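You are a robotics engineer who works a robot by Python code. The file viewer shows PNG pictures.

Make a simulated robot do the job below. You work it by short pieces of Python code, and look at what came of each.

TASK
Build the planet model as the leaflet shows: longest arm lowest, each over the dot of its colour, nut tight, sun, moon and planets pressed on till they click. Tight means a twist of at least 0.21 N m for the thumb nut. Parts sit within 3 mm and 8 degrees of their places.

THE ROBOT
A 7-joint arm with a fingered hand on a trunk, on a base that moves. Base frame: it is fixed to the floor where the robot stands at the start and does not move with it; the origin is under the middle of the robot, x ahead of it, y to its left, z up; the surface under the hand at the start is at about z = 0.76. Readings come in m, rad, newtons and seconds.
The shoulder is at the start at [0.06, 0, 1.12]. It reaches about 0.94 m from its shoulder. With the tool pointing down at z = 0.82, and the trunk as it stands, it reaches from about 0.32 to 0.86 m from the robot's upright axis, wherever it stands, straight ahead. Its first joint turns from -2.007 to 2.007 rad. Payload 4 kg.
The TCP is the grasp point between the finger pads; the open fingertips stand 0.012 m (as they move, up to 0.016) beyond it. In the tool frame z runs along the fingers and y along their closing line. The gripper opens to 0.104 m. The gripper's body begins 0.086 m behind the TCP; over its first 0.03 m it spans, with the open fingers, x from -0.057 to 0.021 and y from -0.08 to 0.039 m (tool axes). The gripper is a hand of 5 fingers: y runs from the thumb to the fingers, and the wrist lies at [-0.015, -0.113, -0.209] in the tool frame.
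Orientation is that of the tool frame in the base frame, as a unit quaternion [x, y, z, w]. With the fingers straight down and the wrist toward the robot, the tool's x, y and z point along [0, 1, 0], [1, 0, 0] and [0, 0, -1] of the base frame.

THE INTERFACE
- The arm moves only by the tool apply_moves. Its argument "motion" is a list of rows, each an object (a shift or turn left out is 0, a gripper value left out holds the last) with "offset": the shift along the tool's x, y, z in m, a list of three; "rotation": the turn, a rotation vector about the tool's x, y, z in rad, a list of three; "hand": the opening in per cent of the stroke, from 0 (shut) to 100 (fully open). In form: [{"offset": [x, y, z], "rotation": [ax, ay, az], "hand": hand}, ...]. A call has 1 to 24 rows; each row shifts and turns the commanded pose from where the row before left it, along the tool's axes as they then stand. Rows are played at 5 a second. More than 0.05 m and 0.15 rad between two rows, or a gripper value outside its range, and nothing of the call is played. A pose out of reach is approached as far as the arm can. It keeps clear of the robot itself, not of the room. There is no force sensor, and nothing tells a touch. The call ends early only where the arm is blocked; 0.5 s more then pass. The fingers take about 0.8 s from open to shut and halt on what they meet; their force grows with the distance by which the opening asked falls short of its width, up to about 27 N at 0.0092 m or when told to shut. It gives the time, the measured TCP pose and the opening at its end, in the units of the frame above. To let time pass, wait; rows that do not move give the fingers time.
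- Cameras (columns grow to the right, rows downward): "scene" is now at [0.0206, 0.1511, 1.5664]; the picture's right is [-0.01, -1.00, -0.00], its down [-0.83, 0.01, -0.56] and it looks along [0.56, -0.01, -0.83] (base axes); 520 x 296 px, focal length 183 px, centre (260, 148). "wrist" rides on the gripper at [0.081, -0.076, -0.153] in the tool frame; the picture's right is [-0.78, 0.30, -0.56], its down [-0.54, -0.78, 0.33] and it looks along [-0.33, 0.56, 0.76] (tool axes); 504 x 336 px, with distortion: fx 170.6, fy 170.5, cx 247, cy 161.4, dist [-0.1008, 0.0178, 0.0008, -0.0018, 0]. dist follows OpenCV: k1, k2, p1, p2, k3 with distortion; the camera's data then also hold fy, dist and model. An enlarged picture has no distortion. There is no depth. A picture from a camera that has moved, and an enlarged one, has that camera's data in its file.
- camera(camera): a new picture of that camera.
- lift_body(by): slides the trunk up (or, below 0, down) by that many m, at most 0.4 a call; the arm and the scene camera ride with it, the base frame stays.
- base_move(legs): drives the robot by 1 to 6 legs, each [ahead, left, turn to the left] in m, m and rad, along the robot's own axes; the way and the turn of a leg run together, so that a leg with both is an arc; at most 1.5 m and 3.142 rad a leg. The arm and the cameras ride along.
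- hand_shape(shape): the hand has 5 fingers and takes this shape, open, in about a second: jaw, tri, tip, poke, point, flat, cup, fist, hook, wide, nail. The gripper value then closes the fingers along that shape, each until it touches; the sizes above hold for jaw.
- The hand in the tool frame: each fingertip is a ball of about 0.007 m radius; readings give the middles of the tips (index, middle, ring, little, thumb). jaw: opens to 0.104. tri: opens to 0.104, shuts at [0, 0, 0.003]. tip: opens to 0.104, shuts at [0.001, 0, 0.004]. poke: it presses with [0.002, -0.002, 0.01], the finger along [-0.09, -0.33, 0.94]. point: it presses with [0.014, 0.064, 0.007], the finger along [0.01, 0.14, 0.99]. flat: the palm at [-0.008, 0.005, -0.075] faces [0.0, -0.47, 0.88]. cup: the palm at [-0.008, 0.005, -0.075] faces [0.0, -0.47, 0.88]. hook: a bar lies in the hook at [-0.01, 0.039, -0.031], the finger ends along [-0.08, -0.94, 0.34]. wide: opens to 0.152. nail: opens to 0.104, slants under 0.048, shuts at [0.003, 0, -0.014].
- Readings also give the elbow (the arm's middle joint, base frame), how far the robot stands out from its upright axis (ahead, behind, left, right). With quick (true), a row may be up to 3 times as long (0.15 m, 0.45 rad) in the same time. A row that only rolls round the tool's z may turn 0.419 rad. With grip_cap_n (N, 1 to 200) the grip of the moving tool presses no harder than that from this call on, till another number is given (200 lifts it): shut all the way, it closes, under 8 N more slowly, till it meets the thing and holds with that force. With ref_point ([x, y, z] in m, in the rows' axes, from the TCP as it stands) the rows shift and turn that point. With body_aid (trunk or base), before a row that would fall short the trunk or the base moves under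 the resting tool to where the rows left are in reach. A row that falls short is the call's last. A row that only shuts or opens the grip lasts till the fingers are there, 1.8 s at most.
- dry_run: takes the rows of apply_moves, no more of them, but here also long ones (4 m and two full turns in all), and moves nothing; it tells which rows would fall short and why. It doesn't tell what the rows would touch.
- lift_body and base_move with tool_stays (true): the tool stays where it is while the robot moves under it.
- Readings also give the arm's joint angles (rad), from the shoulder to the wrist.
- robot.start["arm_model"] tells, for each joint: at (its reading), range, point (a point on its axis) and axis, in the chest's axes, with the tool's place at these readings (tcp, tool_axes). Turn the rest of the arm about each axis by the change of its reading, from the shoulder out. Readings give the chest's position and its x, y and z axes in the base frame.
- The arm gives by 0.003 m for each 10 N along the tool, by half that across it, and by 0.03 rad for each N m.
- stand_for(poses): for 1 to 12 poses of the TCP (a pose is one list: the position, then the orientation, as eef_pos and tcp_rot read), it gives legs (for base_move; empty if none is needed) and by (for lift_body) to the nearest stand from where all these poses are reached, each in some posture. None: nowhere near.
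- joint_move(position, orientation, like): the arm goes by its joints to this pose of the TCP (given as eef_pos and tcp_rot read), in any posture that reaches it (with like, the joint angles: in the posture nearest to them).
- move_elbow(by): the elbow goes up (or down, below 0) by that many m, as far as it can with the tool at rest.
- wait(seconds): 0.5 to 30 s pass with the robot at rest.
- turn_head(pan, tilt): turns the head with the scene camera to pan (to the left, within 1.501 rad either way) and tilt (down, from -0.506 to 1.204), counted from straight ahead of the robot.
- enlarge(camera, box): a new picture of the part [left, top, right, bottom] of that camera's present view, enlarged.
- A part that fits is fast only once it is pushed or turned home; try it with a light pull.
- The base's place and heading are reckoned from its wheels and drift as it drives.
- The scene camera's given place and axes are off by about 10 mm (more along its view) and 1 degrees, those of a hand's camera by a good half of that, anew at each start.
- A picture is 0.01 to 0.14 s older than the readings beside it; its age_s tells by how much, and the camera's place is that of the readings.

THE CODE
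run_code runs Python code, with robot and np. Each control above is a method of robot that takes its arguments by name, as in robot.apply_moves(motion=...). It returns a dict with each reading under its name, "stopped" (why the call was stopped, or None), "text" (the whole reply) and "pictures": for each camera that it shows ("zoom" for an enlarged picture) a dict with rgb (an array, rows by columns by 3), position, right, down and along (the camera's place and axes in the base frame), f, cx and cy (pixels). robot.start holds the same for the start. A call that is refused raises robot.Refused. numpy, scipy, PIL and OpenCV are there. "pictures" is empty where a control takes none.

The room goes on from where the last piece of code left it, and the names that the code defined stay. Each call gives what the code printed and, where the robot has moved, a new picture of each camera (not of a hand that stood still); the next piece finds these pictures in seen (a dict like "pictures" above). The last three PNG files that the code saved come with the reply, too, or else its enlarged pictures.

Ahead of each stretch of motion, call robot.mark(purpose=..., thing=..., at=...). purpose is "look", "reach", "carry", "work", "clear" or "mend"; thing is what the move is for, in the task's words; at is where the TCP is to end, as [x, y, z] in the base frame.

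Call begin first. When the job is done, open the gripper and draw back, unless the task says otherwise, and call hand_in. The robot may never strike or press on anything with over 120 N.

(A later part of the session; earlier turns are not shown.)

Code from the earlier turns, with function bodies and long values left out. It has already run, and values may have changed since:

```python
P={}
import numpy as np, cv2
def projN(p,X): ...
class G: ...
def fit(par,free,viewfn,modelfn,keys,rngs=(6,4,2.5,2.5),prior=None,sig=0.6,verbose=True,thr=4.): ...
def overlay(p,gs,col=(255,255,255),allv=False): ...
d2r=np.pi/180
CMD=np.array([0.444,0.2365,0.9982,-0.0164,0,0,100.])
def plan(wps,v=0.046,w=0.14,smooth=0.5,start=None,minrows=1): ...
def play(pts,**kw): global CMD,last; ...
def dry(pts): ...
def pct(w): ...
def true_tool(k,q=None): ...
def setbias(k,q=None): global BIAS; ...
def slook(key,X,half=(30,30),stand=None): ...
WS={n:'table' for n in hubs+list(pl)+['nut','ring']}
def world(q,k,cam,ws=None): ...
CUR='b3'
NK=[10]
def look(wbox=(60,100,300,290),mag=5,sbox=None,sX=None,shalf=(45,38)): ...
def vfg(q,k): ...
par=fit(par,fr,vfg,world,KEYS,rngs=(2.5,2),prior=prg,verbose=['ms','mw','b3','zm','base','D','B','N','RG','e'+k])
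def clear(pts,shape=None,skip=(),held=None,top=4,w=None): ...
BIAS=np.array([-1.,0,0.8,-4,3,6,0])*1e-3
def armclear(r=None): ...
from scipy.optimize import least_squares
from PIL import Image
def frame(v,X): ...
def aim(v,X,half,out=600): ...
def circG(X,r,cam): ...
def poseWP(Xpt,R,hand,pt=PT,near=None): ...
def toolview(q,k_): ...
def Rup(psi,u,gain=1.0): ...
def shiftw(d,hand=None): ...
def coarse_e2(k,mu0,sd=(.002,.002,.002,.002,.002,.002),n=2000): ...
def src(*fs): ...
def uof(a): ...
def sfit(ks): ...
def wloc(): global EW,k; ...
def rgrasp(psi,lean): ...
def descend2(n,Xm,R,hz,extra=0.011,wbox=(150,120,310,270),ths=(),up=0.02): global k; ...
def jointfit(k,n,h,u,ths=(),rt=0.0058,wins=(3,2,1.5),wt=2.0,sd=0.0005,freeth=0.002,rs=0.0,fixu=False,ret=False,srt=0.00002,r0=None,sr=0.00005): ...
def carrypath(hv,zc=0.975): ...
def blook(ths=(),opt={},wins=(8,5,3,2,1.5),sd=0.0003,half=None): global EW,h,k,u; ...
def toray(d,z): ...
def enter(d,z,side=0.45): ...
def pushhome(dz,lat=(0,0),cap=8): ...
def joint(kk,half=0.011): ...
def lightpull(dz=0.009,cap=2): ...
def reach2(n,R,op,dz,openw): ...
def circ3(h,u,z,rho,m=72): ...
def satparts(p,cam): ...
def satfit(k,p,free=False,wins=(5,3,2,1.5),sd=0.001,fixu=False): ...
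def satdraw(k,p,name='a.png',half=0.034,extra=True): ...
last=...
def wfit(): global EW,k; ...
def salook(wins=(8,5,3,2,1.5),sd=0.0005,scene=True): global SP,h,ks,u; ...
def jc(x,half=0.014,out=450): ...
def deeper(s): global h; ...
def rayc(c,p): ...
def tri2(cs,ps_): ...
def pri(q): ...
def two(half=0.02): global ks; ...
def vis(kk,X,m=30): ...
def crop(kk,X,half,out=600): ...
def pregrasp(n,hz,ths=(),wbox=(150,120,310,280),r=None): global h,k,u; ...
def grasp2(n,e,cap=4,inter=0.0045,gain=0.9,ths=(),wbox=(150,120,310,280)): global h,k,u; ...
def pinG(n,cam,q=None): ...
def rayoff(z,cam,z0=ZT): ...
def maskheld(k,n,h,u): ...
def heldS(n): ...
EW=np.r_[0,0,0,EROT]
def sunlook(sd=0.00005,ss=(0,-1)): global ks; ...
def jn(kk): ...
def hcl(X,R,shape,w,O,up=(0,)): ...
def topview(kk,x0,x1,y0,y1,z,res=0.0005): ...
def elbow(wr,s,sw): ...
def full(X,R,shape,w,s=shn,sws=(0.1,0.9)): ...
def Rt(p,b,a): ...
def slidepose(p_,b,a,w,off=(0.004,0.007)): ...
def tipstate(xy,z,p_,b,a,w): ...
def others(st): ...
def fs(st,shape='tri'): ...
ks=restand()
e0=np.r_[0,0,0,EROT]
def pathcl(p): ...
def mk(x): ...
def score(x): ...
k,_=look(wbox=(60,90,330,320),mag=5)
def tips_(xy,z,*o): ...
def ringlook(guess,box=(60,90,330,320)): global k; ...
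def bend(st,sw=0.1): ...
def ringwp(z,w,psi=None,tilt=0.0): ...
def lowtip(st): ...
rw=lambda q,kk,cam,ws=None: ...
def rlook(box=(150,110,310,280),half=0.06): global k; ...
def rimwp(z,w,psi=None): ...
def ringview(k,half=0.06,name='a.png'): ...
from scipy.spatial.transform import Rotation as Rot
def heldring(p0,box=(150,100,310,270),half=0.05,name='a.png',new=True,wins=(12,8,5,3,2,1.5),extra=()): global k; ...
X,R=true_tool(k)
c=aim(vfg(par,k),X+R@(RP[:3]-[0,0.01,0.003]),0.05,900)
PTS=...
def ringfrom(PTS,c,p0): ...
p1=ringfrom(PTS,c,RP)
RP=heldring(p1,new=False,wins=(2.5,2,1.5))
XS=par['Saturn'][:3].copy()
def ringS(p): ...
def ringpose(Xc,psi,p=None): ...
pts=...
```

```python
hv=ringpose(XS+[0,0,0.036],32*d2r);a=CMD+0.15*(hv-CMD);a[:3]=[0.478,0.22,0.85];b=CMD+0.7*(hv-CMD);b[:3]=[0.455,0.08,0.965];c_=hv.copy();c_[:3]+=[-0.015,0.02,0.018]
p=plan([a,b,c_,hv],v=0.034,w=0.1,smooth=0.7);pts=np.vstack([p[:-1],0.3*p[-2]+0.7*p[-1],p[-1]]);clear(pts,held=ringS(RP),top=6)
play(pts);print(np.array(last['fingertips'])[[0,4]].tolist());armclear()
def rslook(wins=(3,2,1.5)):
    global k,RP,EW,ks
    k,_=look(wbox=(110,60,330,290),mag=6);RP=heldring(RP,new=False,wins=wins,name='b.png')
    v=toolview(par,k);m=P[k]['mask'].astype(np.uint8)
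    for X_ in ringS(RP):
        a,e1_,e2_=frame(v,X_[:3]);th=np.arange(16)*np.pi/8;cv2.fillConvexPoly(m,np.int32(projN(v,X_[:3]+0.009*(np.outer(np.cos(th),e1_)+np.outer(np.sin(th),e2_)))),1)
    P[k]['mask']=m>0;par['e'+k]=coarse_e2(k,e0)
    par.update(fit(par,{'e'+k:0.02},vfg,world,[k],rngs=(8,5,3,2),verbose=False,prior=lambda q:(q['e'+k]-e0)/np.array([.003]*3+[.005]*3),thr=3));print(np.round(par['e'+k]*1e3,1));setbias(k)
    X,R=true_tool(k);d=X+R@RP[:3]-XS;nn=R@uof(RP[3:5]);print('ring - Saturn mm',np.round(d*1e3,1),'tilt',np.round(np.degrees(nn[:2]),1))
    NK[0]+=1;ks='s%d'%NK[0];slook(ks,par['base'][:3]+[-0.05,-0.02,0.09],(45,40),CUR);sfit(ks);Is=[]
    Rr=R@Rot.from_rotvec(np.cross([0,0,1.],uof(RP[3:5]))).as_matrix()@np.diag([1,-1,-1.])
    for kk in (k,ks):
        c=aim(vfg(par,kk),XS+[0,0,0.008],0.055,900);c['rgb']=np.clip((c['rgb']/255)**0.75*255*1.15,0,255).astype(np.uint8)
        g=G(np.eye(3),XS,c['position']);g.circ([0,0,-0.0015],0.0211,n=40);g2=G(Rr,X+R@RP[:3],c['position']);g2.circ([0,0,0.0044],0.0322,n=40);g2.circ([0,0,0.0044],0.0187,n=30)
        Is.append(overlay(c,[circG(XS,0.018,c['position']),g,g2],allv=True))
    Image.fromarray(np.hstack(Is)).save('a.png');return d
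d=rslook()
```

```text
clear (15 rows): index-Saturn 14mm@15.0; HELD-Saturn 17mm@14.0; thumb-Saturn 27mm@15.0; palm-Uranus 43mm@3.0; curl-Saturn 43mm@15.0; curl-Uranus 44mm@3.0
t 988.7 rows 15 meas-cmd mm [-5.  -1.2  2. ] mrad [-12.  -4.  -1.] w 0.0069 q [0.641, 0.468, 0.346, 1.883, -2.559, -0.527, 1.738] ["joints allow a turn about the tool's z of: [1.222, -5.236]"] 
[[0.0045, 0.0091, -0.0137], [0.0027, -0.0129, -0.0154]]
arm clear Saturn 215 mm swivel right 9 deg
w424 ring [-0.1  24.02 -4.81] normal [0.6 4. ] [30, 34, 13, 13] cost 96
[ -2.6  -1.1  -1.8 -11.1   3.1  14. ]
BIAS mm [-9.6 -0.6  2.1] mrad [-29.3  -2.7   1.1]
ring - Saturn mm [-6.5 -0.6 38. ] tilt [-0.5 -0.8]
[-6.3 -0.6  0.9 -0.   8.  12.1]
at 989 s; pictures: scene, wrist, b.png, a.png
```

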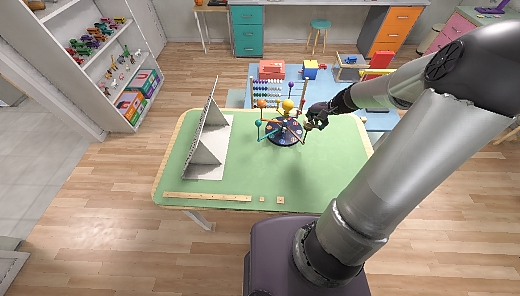

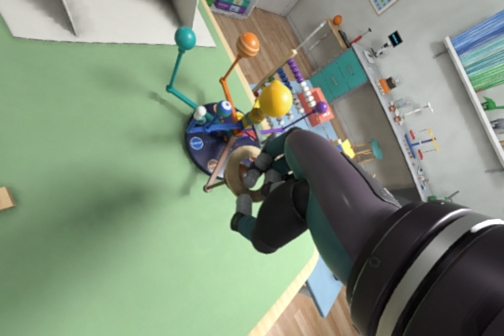

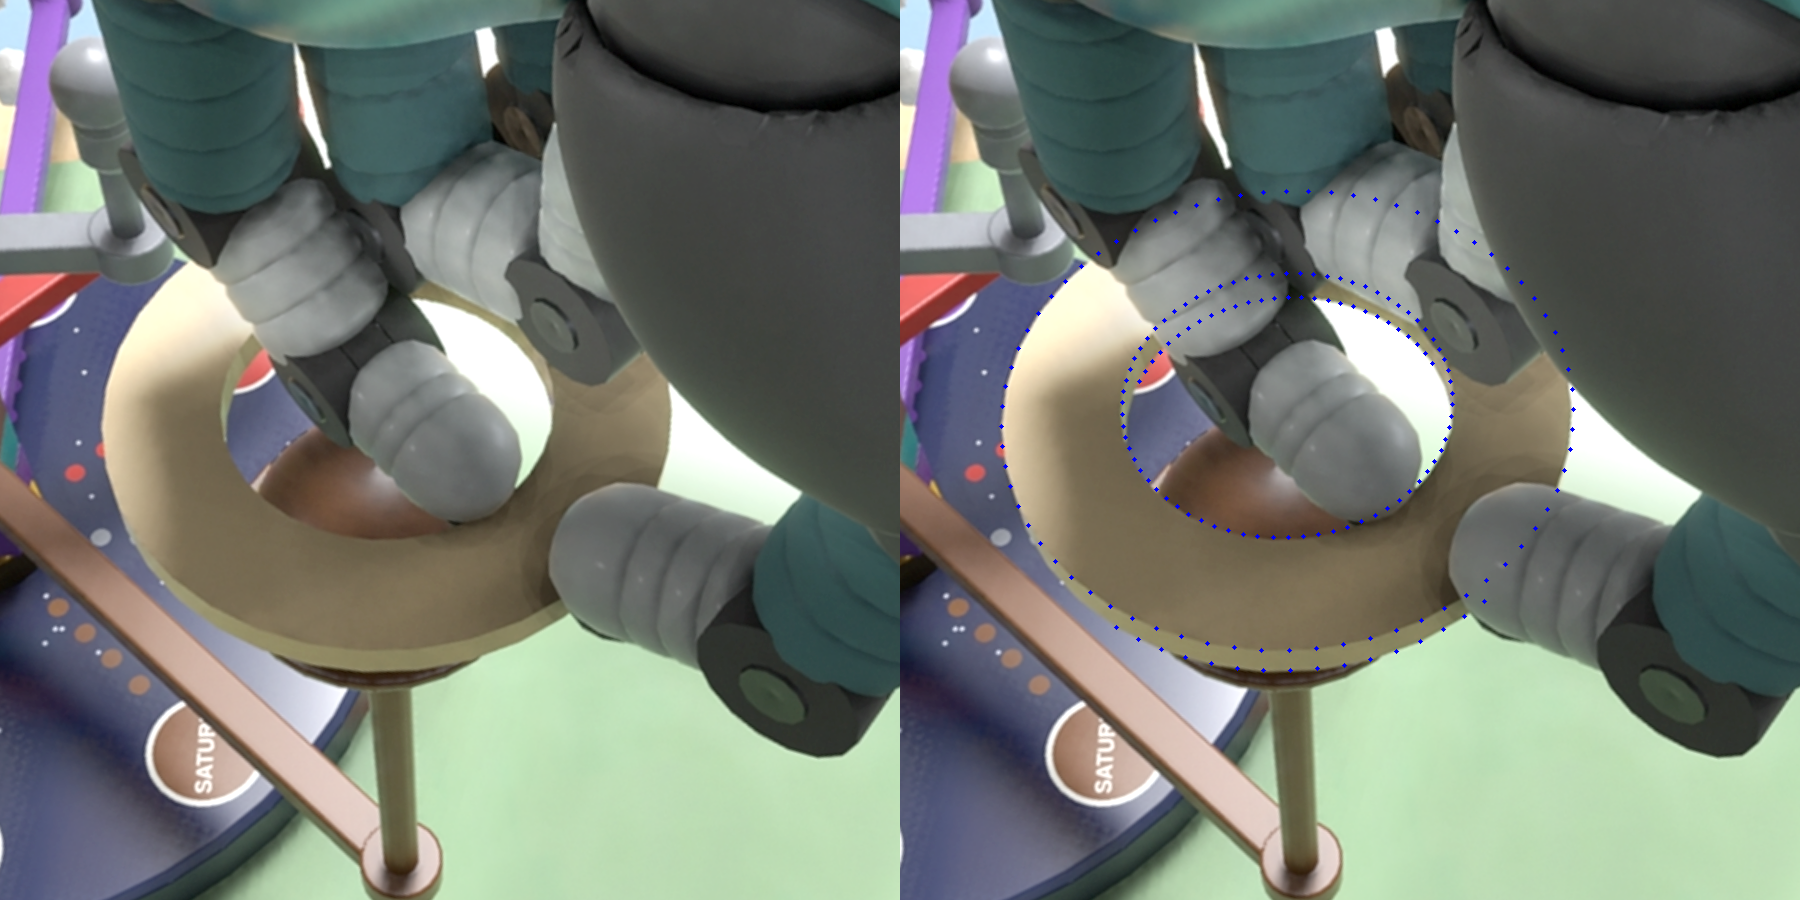

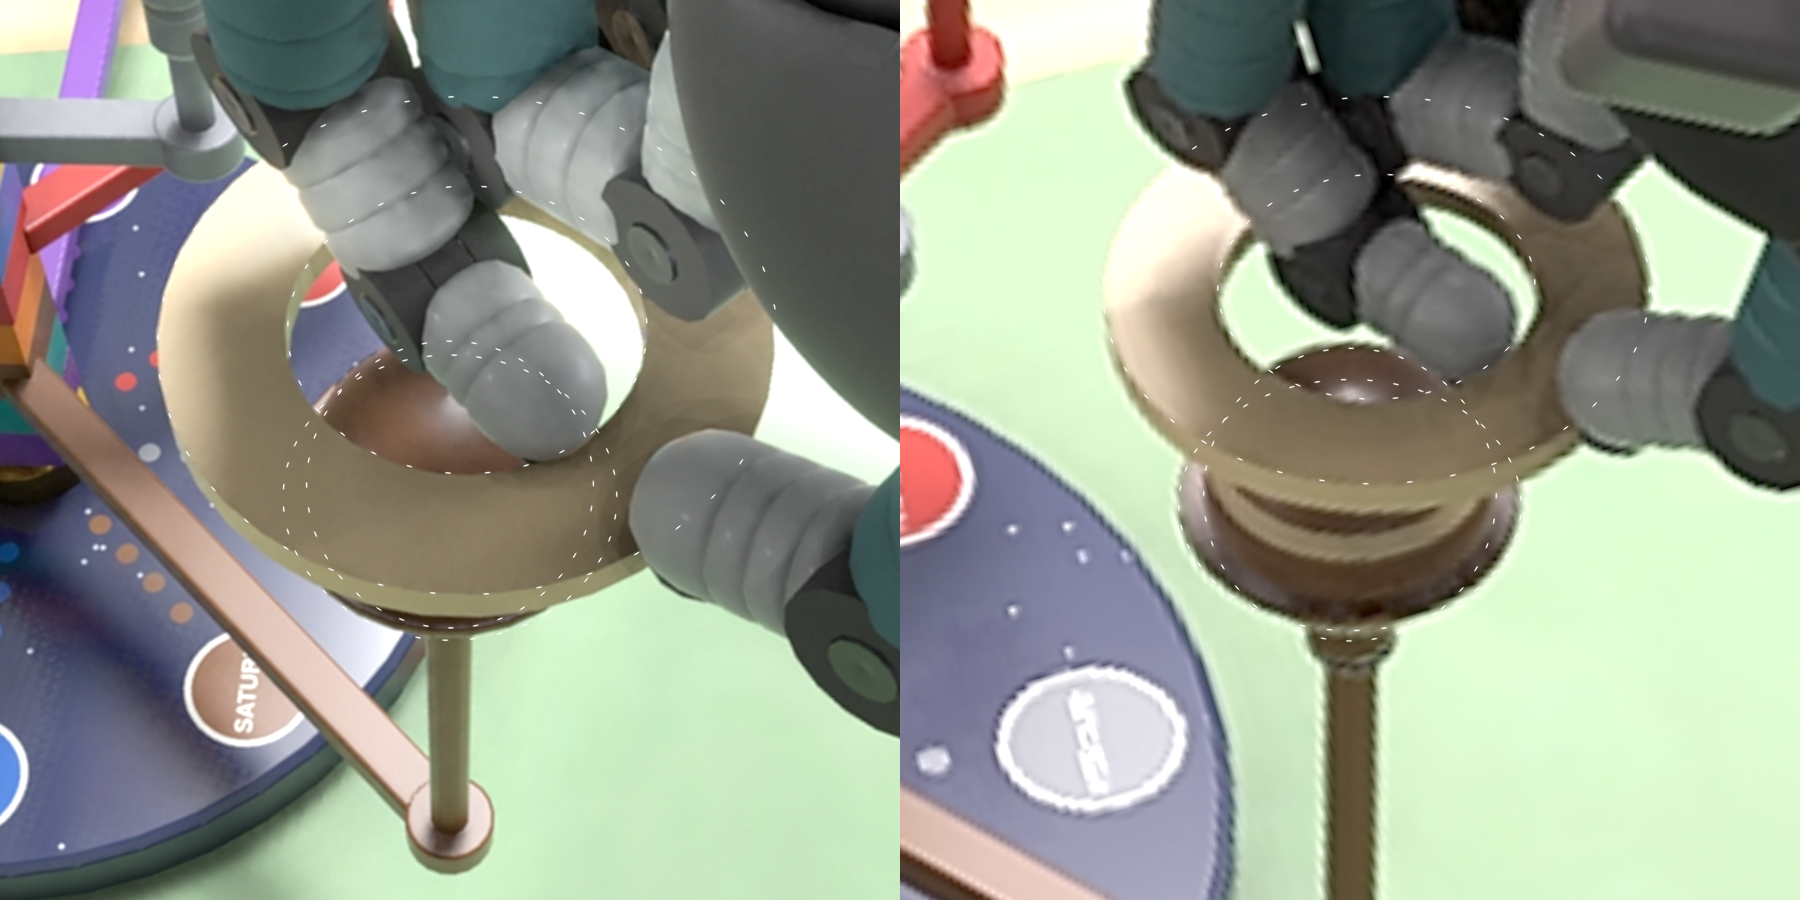

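```python
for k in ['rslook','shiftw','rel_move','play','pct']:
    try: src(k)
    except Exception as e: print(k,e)
print(CMD,BIAS)
```

```text
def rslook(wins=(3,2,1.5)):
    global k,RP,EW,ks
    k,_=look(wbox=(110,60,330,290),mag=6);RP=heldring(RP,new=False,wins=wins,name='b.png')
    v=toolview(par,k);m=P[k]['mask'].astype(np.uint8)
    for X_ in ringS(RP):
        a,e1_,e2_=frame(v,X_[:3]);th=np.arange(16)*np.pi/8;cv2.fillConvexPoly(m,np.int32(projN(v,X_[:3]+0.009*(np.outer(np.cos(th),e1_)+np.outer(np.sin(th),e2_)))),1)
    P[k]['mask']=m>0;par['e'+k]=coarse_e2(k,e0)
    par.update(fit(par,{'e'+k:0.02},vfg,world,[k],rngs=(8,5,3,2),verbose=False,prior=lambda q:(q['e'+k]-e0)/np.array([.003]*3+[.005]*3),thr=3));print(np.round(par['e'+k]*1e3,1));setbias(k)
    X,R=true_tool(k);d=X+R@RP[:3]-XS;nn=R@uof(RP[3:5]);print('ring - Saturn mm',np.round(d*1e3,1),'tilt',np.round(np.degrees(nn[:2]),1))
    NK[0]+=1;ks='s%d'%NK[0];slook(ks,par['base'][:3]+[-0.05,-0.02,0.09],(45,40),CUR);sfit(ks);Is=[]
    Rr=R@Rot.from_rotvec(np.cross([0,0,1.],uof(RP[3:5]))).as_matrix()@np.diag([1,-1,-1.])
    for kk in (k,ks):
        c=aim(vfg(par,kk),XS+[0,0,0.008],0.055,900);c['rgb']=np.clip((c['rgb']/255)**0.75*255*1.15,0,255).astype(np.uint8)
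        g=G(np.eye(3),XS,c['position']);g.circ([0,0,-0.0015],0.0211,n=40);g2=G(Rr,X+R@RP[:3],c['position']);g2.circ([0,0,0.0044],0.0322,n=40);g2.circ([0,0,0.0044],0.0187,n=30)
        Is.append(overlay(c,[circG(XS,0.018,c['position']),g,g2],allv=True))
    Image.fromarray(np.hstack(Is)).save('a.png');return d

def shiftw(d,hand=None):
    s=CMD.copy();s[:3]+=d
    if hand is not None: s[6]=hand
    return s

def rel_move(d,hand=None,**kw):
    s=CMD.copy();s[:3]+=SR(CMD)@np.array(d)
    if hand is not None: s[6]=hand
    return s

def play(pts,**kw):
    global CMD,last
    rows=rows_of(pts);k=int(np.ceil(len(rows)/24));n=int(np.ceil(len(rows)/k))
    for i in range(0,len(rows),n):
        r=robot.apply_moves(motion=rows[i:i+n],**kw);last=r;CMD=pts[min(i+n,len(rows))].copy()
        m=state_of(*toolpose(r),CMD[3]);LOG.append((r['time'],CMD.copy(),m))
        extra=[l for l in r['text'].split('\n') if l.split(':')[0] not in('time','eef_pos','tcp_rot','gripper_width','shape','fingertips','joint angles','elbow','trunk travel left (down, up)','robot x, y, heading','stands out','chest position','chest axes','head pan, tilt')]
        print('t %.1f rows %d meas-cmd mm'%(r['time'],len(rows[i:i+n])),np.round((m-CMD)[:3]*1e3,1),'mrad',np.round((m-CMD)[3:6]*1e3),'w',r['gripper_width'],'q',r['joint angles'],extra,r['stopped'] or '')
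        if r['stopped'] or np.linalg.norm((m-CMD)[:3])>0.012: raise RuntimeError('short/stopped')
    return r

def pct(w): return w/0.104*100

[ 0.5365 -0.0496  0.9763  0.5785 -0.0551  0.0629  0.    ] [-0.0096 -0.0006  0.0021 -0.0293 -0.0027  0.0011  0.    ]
at 989 s; pictures: none, as the robot has not moved
```

```python
X,R=true_tool(k)
robot.mark(purpose='carry',thing='ring',at=[float(v) for v in X+np.array([0.0065,0.0006,-0.023])])
import inspect
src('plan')
s1=shiftw([0.0055,0.0006,-0.006]);s2=shiftw([0.006,0.0006,-0.016])
print(X)
```

```text
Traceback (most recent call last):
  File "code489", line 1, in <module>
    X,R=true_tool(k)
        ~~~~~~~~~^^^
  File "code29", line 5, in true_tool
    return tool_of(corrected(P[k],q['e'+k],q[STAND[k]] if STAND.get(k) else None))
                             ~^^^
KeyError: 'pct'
at 989 s; pictures: none, as the robot has not moved
```

```python
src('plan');d=rslook()
```

```text
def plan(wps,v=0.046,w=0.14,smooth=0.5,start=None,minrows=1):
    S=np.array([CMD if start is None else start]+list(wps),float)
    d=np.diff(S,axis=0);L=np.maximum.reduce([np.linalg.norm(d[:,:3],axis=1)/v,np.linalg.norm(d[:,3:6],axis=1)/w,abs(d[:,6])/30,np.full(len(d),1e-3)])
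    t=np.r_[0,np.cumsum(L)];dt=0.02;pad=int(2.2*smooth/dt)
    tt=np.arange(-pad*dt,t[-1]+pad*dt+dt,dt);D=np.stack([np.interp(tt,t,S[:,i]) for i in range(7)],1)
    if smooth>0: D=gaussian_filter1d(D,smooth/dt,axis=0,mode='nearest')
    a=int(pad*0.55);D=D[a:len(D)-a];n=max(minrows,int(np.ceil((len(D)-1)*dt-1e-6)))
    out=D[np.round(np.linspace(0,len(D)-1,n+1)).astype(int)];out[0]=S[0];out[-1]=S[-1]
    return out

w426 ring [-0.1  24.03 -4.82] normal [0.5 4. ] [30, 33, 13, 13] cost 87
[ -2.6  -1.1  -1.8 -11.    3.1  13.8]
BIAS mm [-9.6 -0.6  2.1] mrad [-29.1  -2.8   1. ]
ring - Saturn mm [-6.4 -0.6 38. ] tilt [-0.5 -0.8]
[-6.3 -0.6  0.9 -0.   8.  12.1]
at 989 s; pictures: b.png, a.png
```

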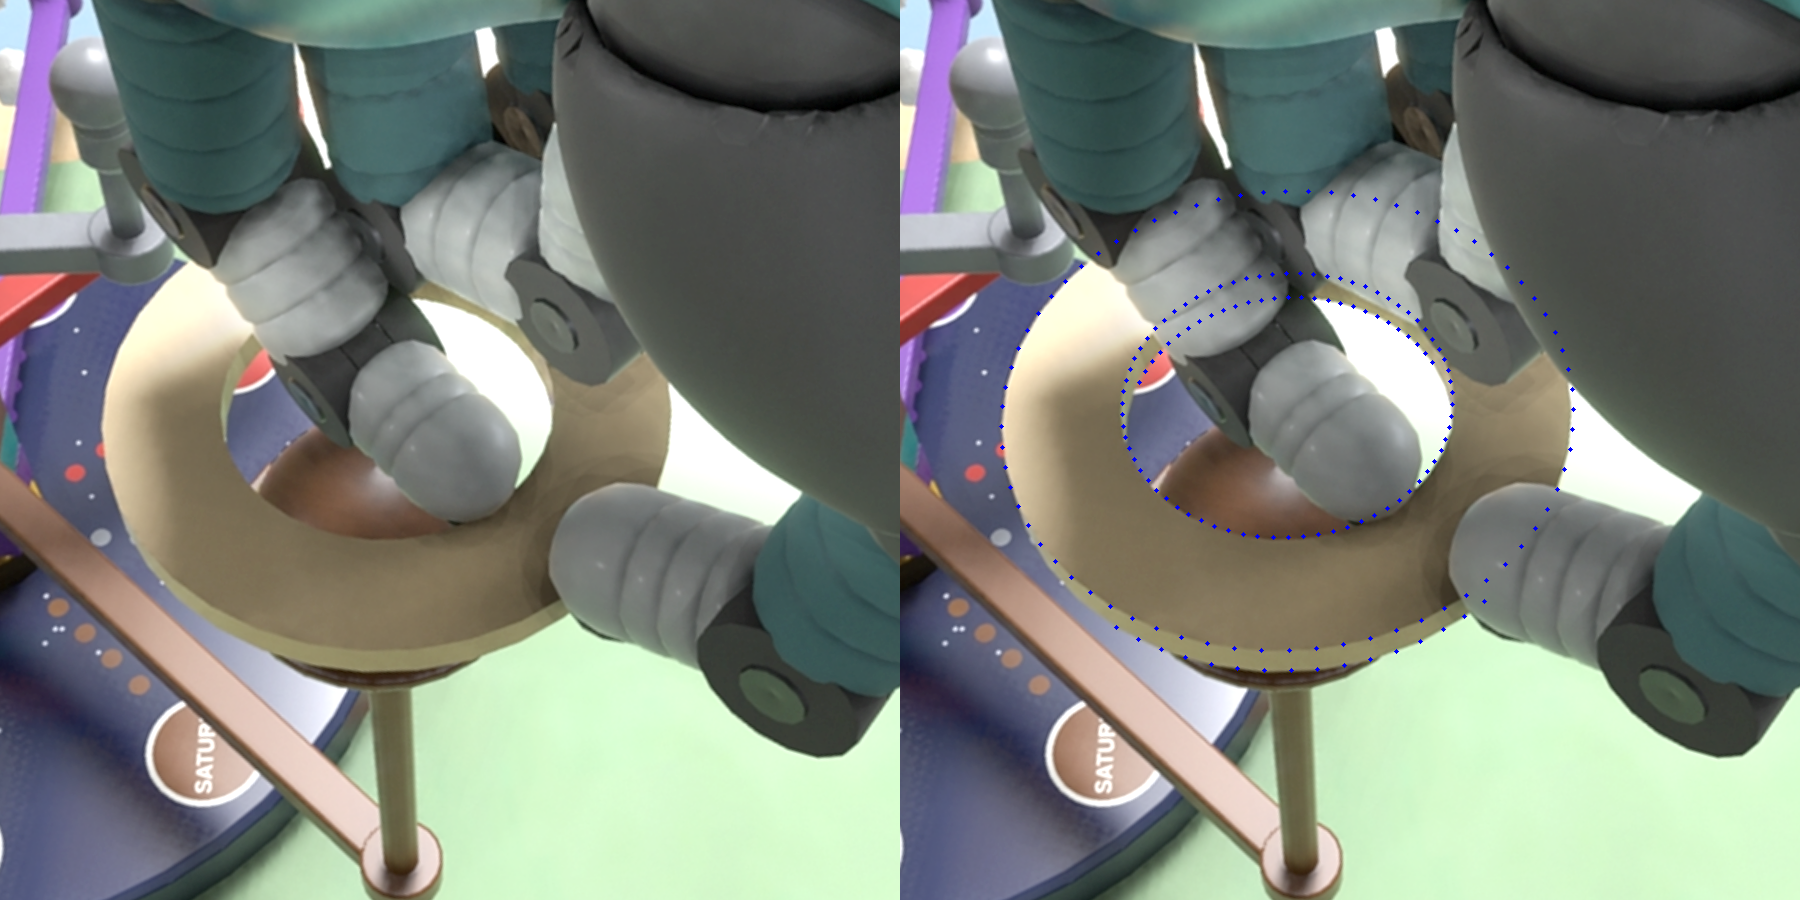

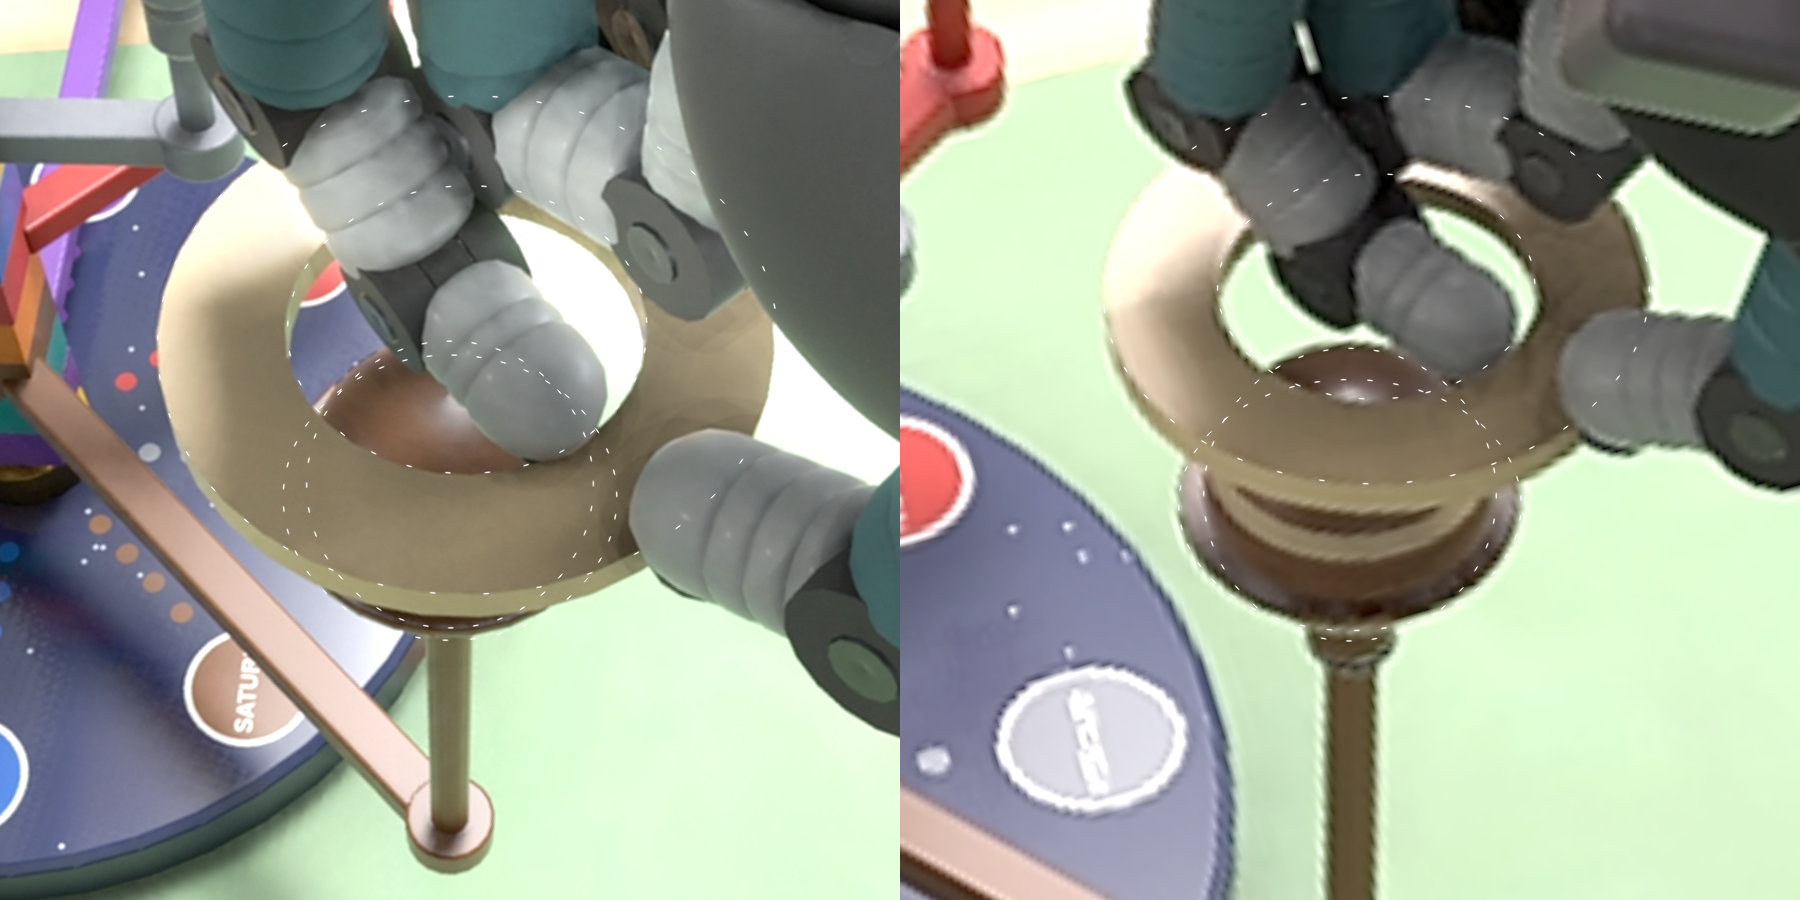

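```python
X,R=true_tool(k)
robot.mark(purpose='carry',thing='ring',at=[float(v) for v in X+np.array([0.0064,0.0006,-0.023])])
play(plan([shiftw([0.0055,0.0006,-0.007]),shiftw([0.006,0.0006,-0.015])],v=0.005,smooth=0.4),grip_cap_n=5)
d=rslook()
```

```text
t 990.1 rows 5 meas-cmd mm [-3.  -1.9  1.6] mrad [-12.  -5.  -2.] w 0.0069 q [0.581, 0.508, 0.286, 1.866, -2.499, -0.508, 1.682] ["joints allow a turn about the tool's z of: [1.222, -5.236]"] 
w428 ring [-0.1  24.02 -4.8 ] normal [0.5 4. ] [30, 33, 13, 12] cost 79
[ -1.8  -1.5  -3.3 -12.4   3.   13.5]
BIAS mm [-7.5 -1.3  2. ] mrad [-28.7  -4.   -0.2]
ring - Saturn mm [ 1.7 -0.8 22.9] tilt [-0.4 -0.9]
[-6.3 -0.9  1.1 -0.4  8.  11.9]
at 990 s; pictures: scene, wrist, b.png, a.png
```

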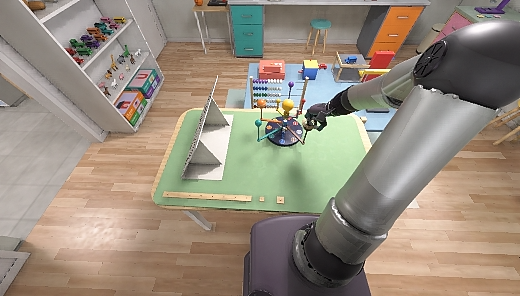

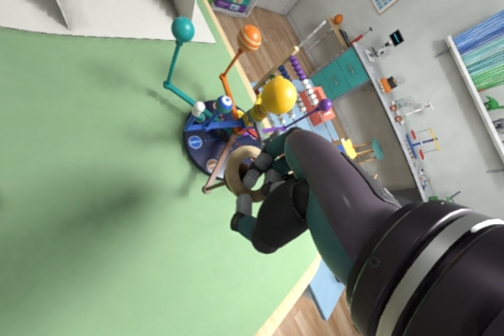

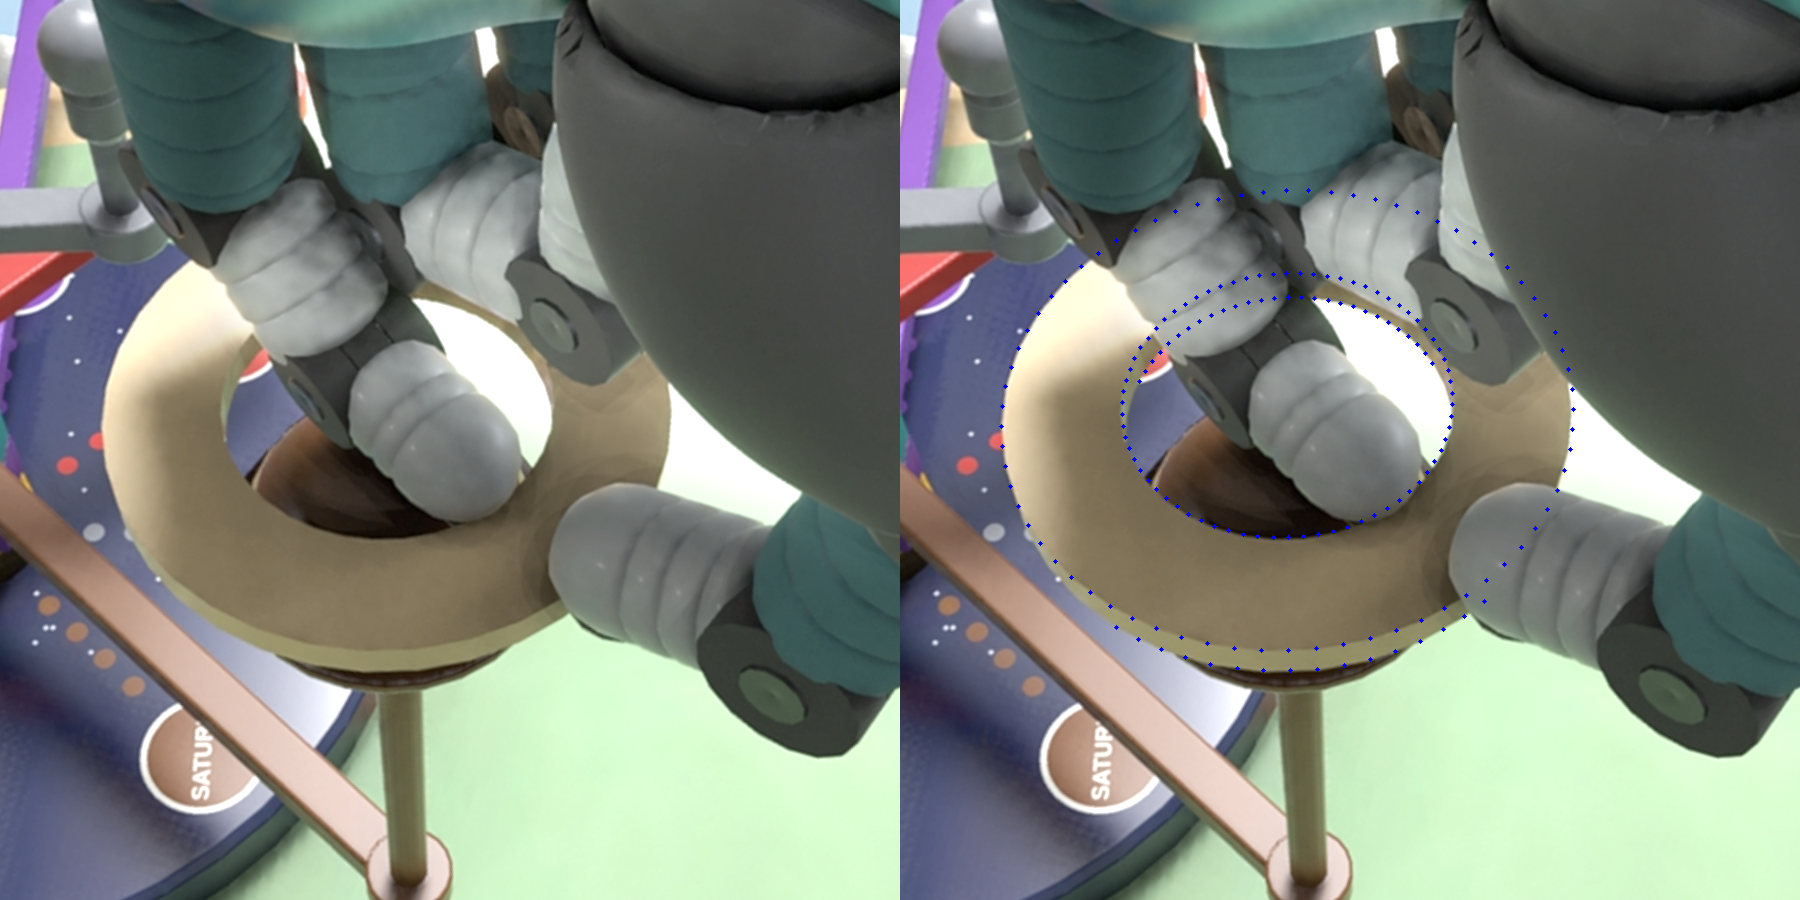

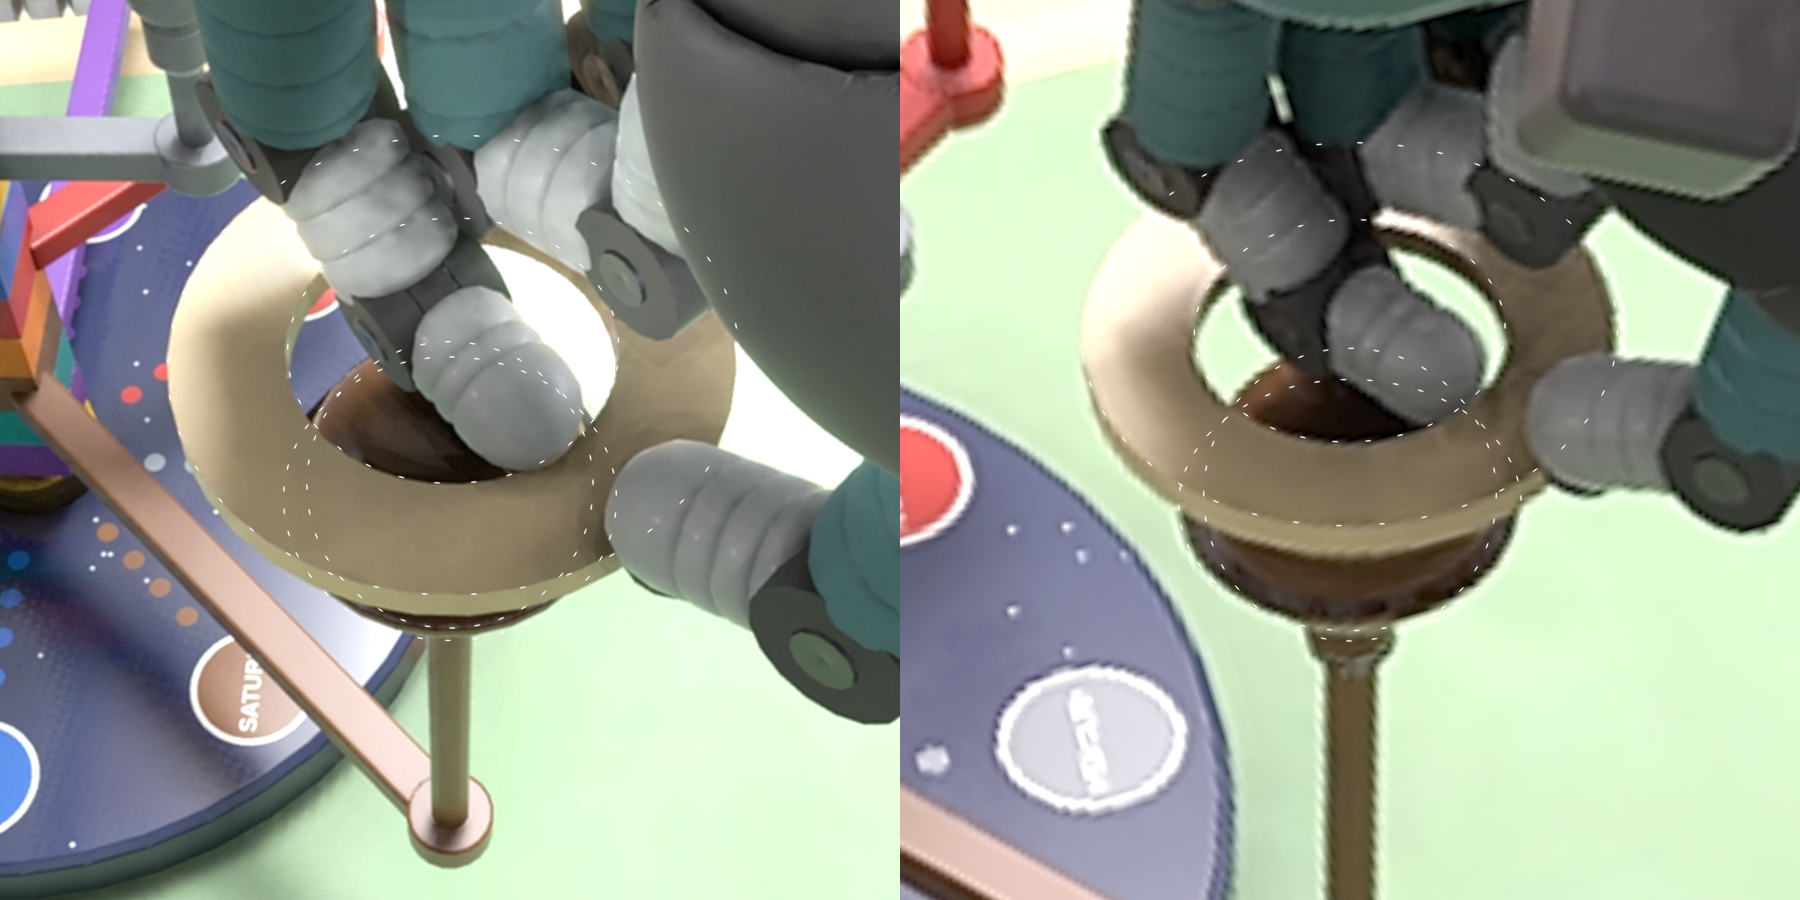

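```python
play(plan([shiftw([-0.0015,0.0008,-0.008])],v=0.003,smooth=0.4),grip_cap_n=5)
d=rslook();print(last['fingertips'])
```

```text
t 991.5 rows 4 meas-cmd mm [-2.2 -2.4  1. ] mrad [-12.  -5.  -7.] w 0.0069 q [0.59, 0.525, 0.295, 1.874, -2.482, -0.487, 1.655] ["joints allow a turn about the tool's z of: [1.222, -5.236]"] 
w430 ring [ 0.41 24.09 -5.2 ] normal [0.7 6.1] [33, 28, 14, 11] cost 59
[ -1.1  -1.9  -2.1 -12.7   1.8  12.9]
BIAS mm [-6.9 -2.2  2.8] mrad [-28.5  -3.8  -3.1]
ring - Saturn mm [ 0.6 -0.4 16.1] tilt [1.4 0.4]
[-5.7 -1.8  0.6 -1.3  7.5 11.2]
[[0.0045, 0.0091, -0.0137], [-0.0089, -0.0027, -0.055], [-0.0245, -0.0053, -0.0625], [-0.0365, -0.0064, -0.0683], [0.0026, -0.0129, -0.0133]]
at 992 s; pictures: scene, wrist, b.png, a.png
```

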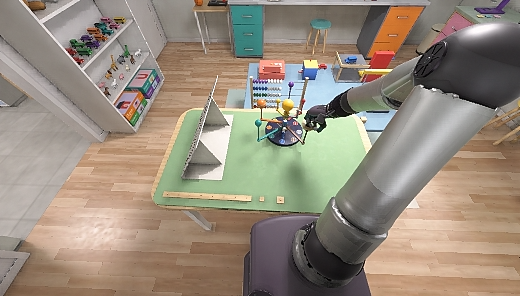

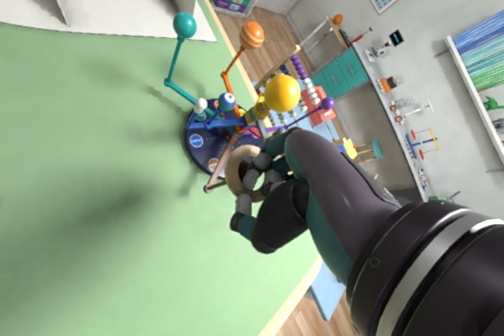

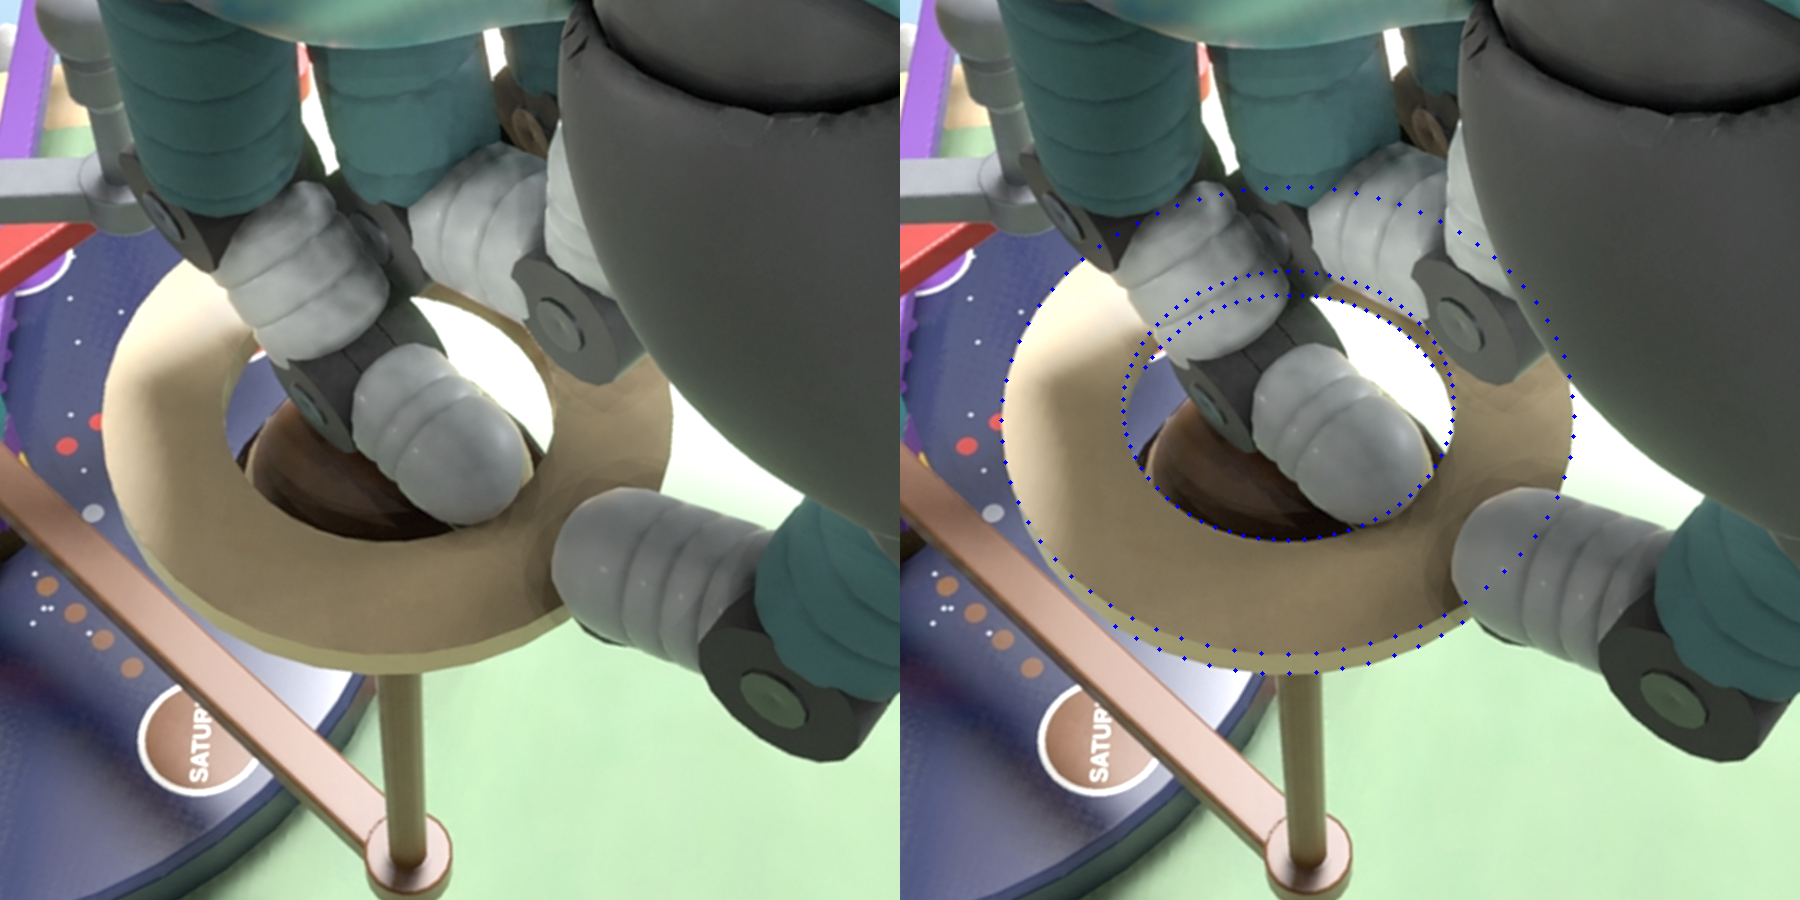

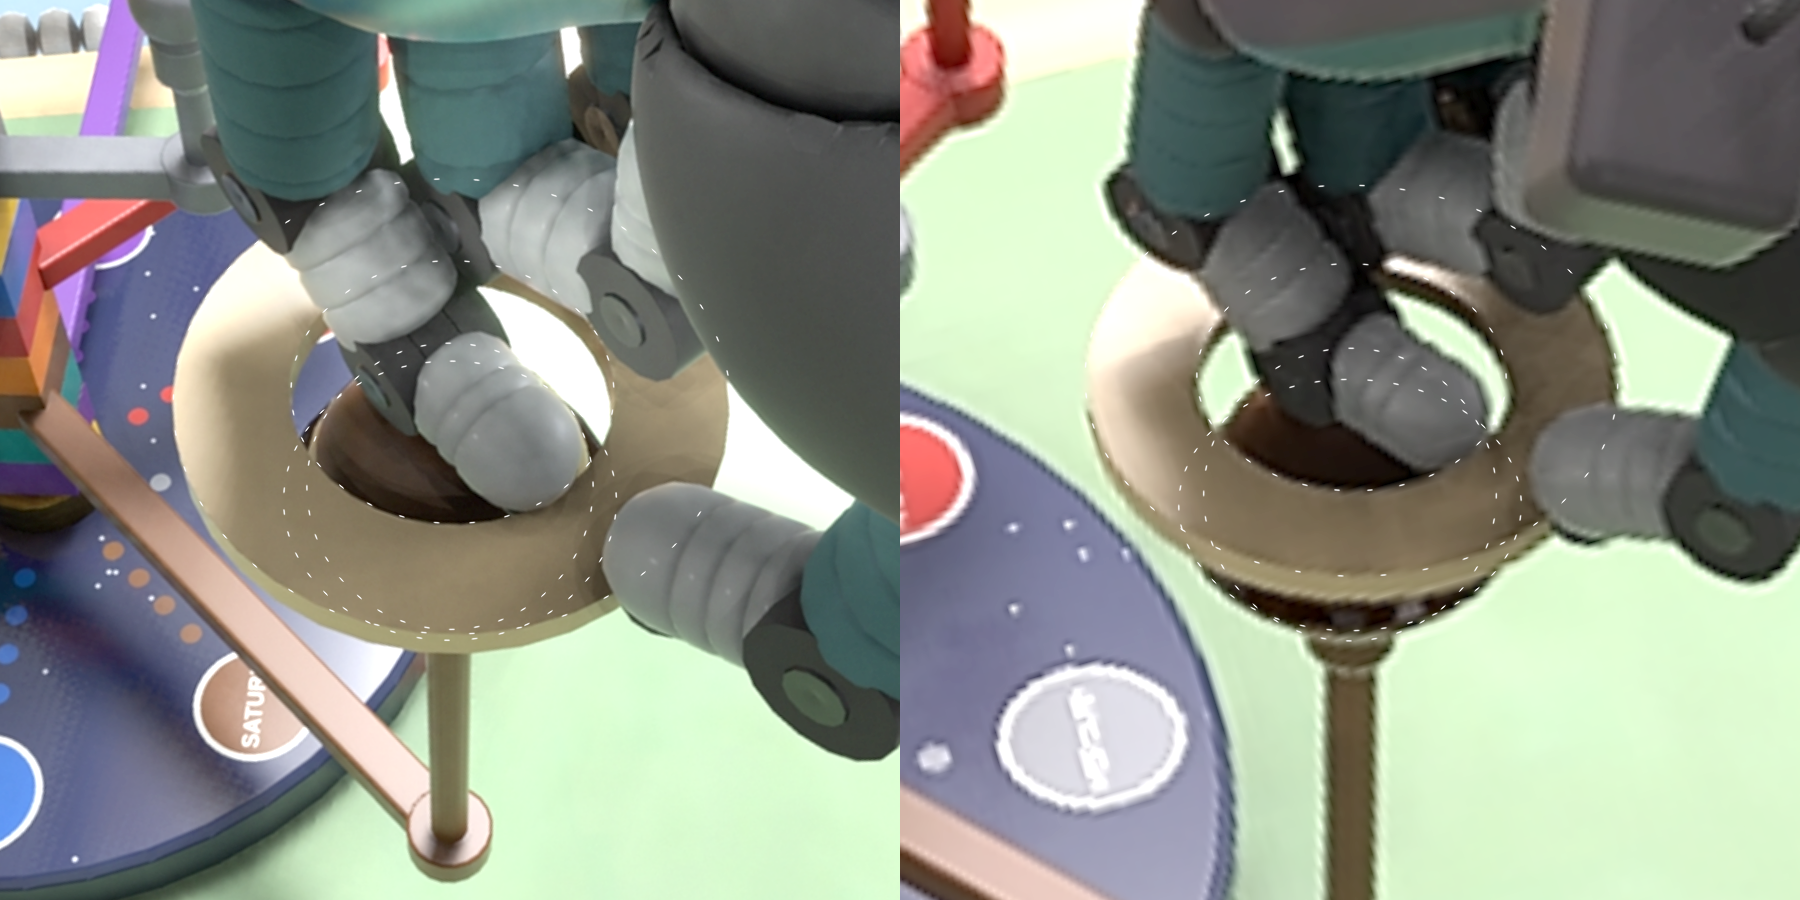

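```python
X,R=true_tool(k)
robot.mark(purpose='clear',thing='ring',at=[float(v) for v in X+np.array([0,0,0.03])])
h=pct(0.019)
pts=np.array([CMD.copy(),shiftw([0,0,0],h),shiftw([0,0,0],h),shiftw([0,0,0.004],h),shiftw([0,0,0.015],h),shiftw([-0.002,-0.002,0.028],h)])
play(pts)
def ringon(title='a.png'):
    global k,ks
    k,_=look(wbox=(110,60,330,290),mag=6);par['e'+k]=coarse_e2(k,e0)
    par.update(fit(par,{'e'+k:0.02},vfg,world,[k],rngs=(8,5,3,2),verbose=False,prior=lambda q:(q['e'+k]-e0)/np.array([.003]*3+[.005]*3),thr=3));print(np.round(par['e'+k]*1e3,1));setbias(k)
    NK[0]+=1;ks='s%d'%NK[0];slook(ks,par['base'][:3]+[-0.05,-0.02,0.09],(45,40),CUR);sfit(ks);Is=[]
    for kk in (k,ks):
        c=aim(vfg(par,kk),XS+[0,0,0.0],0.055,900);c['rgb']=np.clip((c['rgb']/255)**0.75*255*1.15,0,255).astype(np.uint8)
        g2=G(np.eye(3),XS+[0,0,-0.0015],c['position']);g2.circ([0,0,0.0044],0.0322,n=40);g2.circ([0,0,0.0044],0.0187,n=30);g2.circ([0,0,0.0],0.0322,n=40)
        Is.append(overlay(c,[circG(XS,0.018,c['position']),g2],allv=True))
    Image.fromarray(np.hstack(Is)).save(title)
ringon()
```

```text
t 993.7 rows 5 meas-cmd mm [-2.7 -1.9  2.3] mrad [-15.  -3.  -3.] w 0.0218 q [0.564, 0.456, 0.253, 1.864, -2.505, -0.56, 1.707] ["joints allow a turn about the tool's z of: [1.222, -5.236]"] 
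[ -2.5  -1.2  -1.4 -14.3   4.1  18.4]
BIAS mm [-7.9 -0.9  2.3] mrad [-34.   -3.7  -1.2]
[-9.1 -1.4  1.5 -0.2 10.5 15.5]
at 994 s; pictures: scene, wrist, a.png
```

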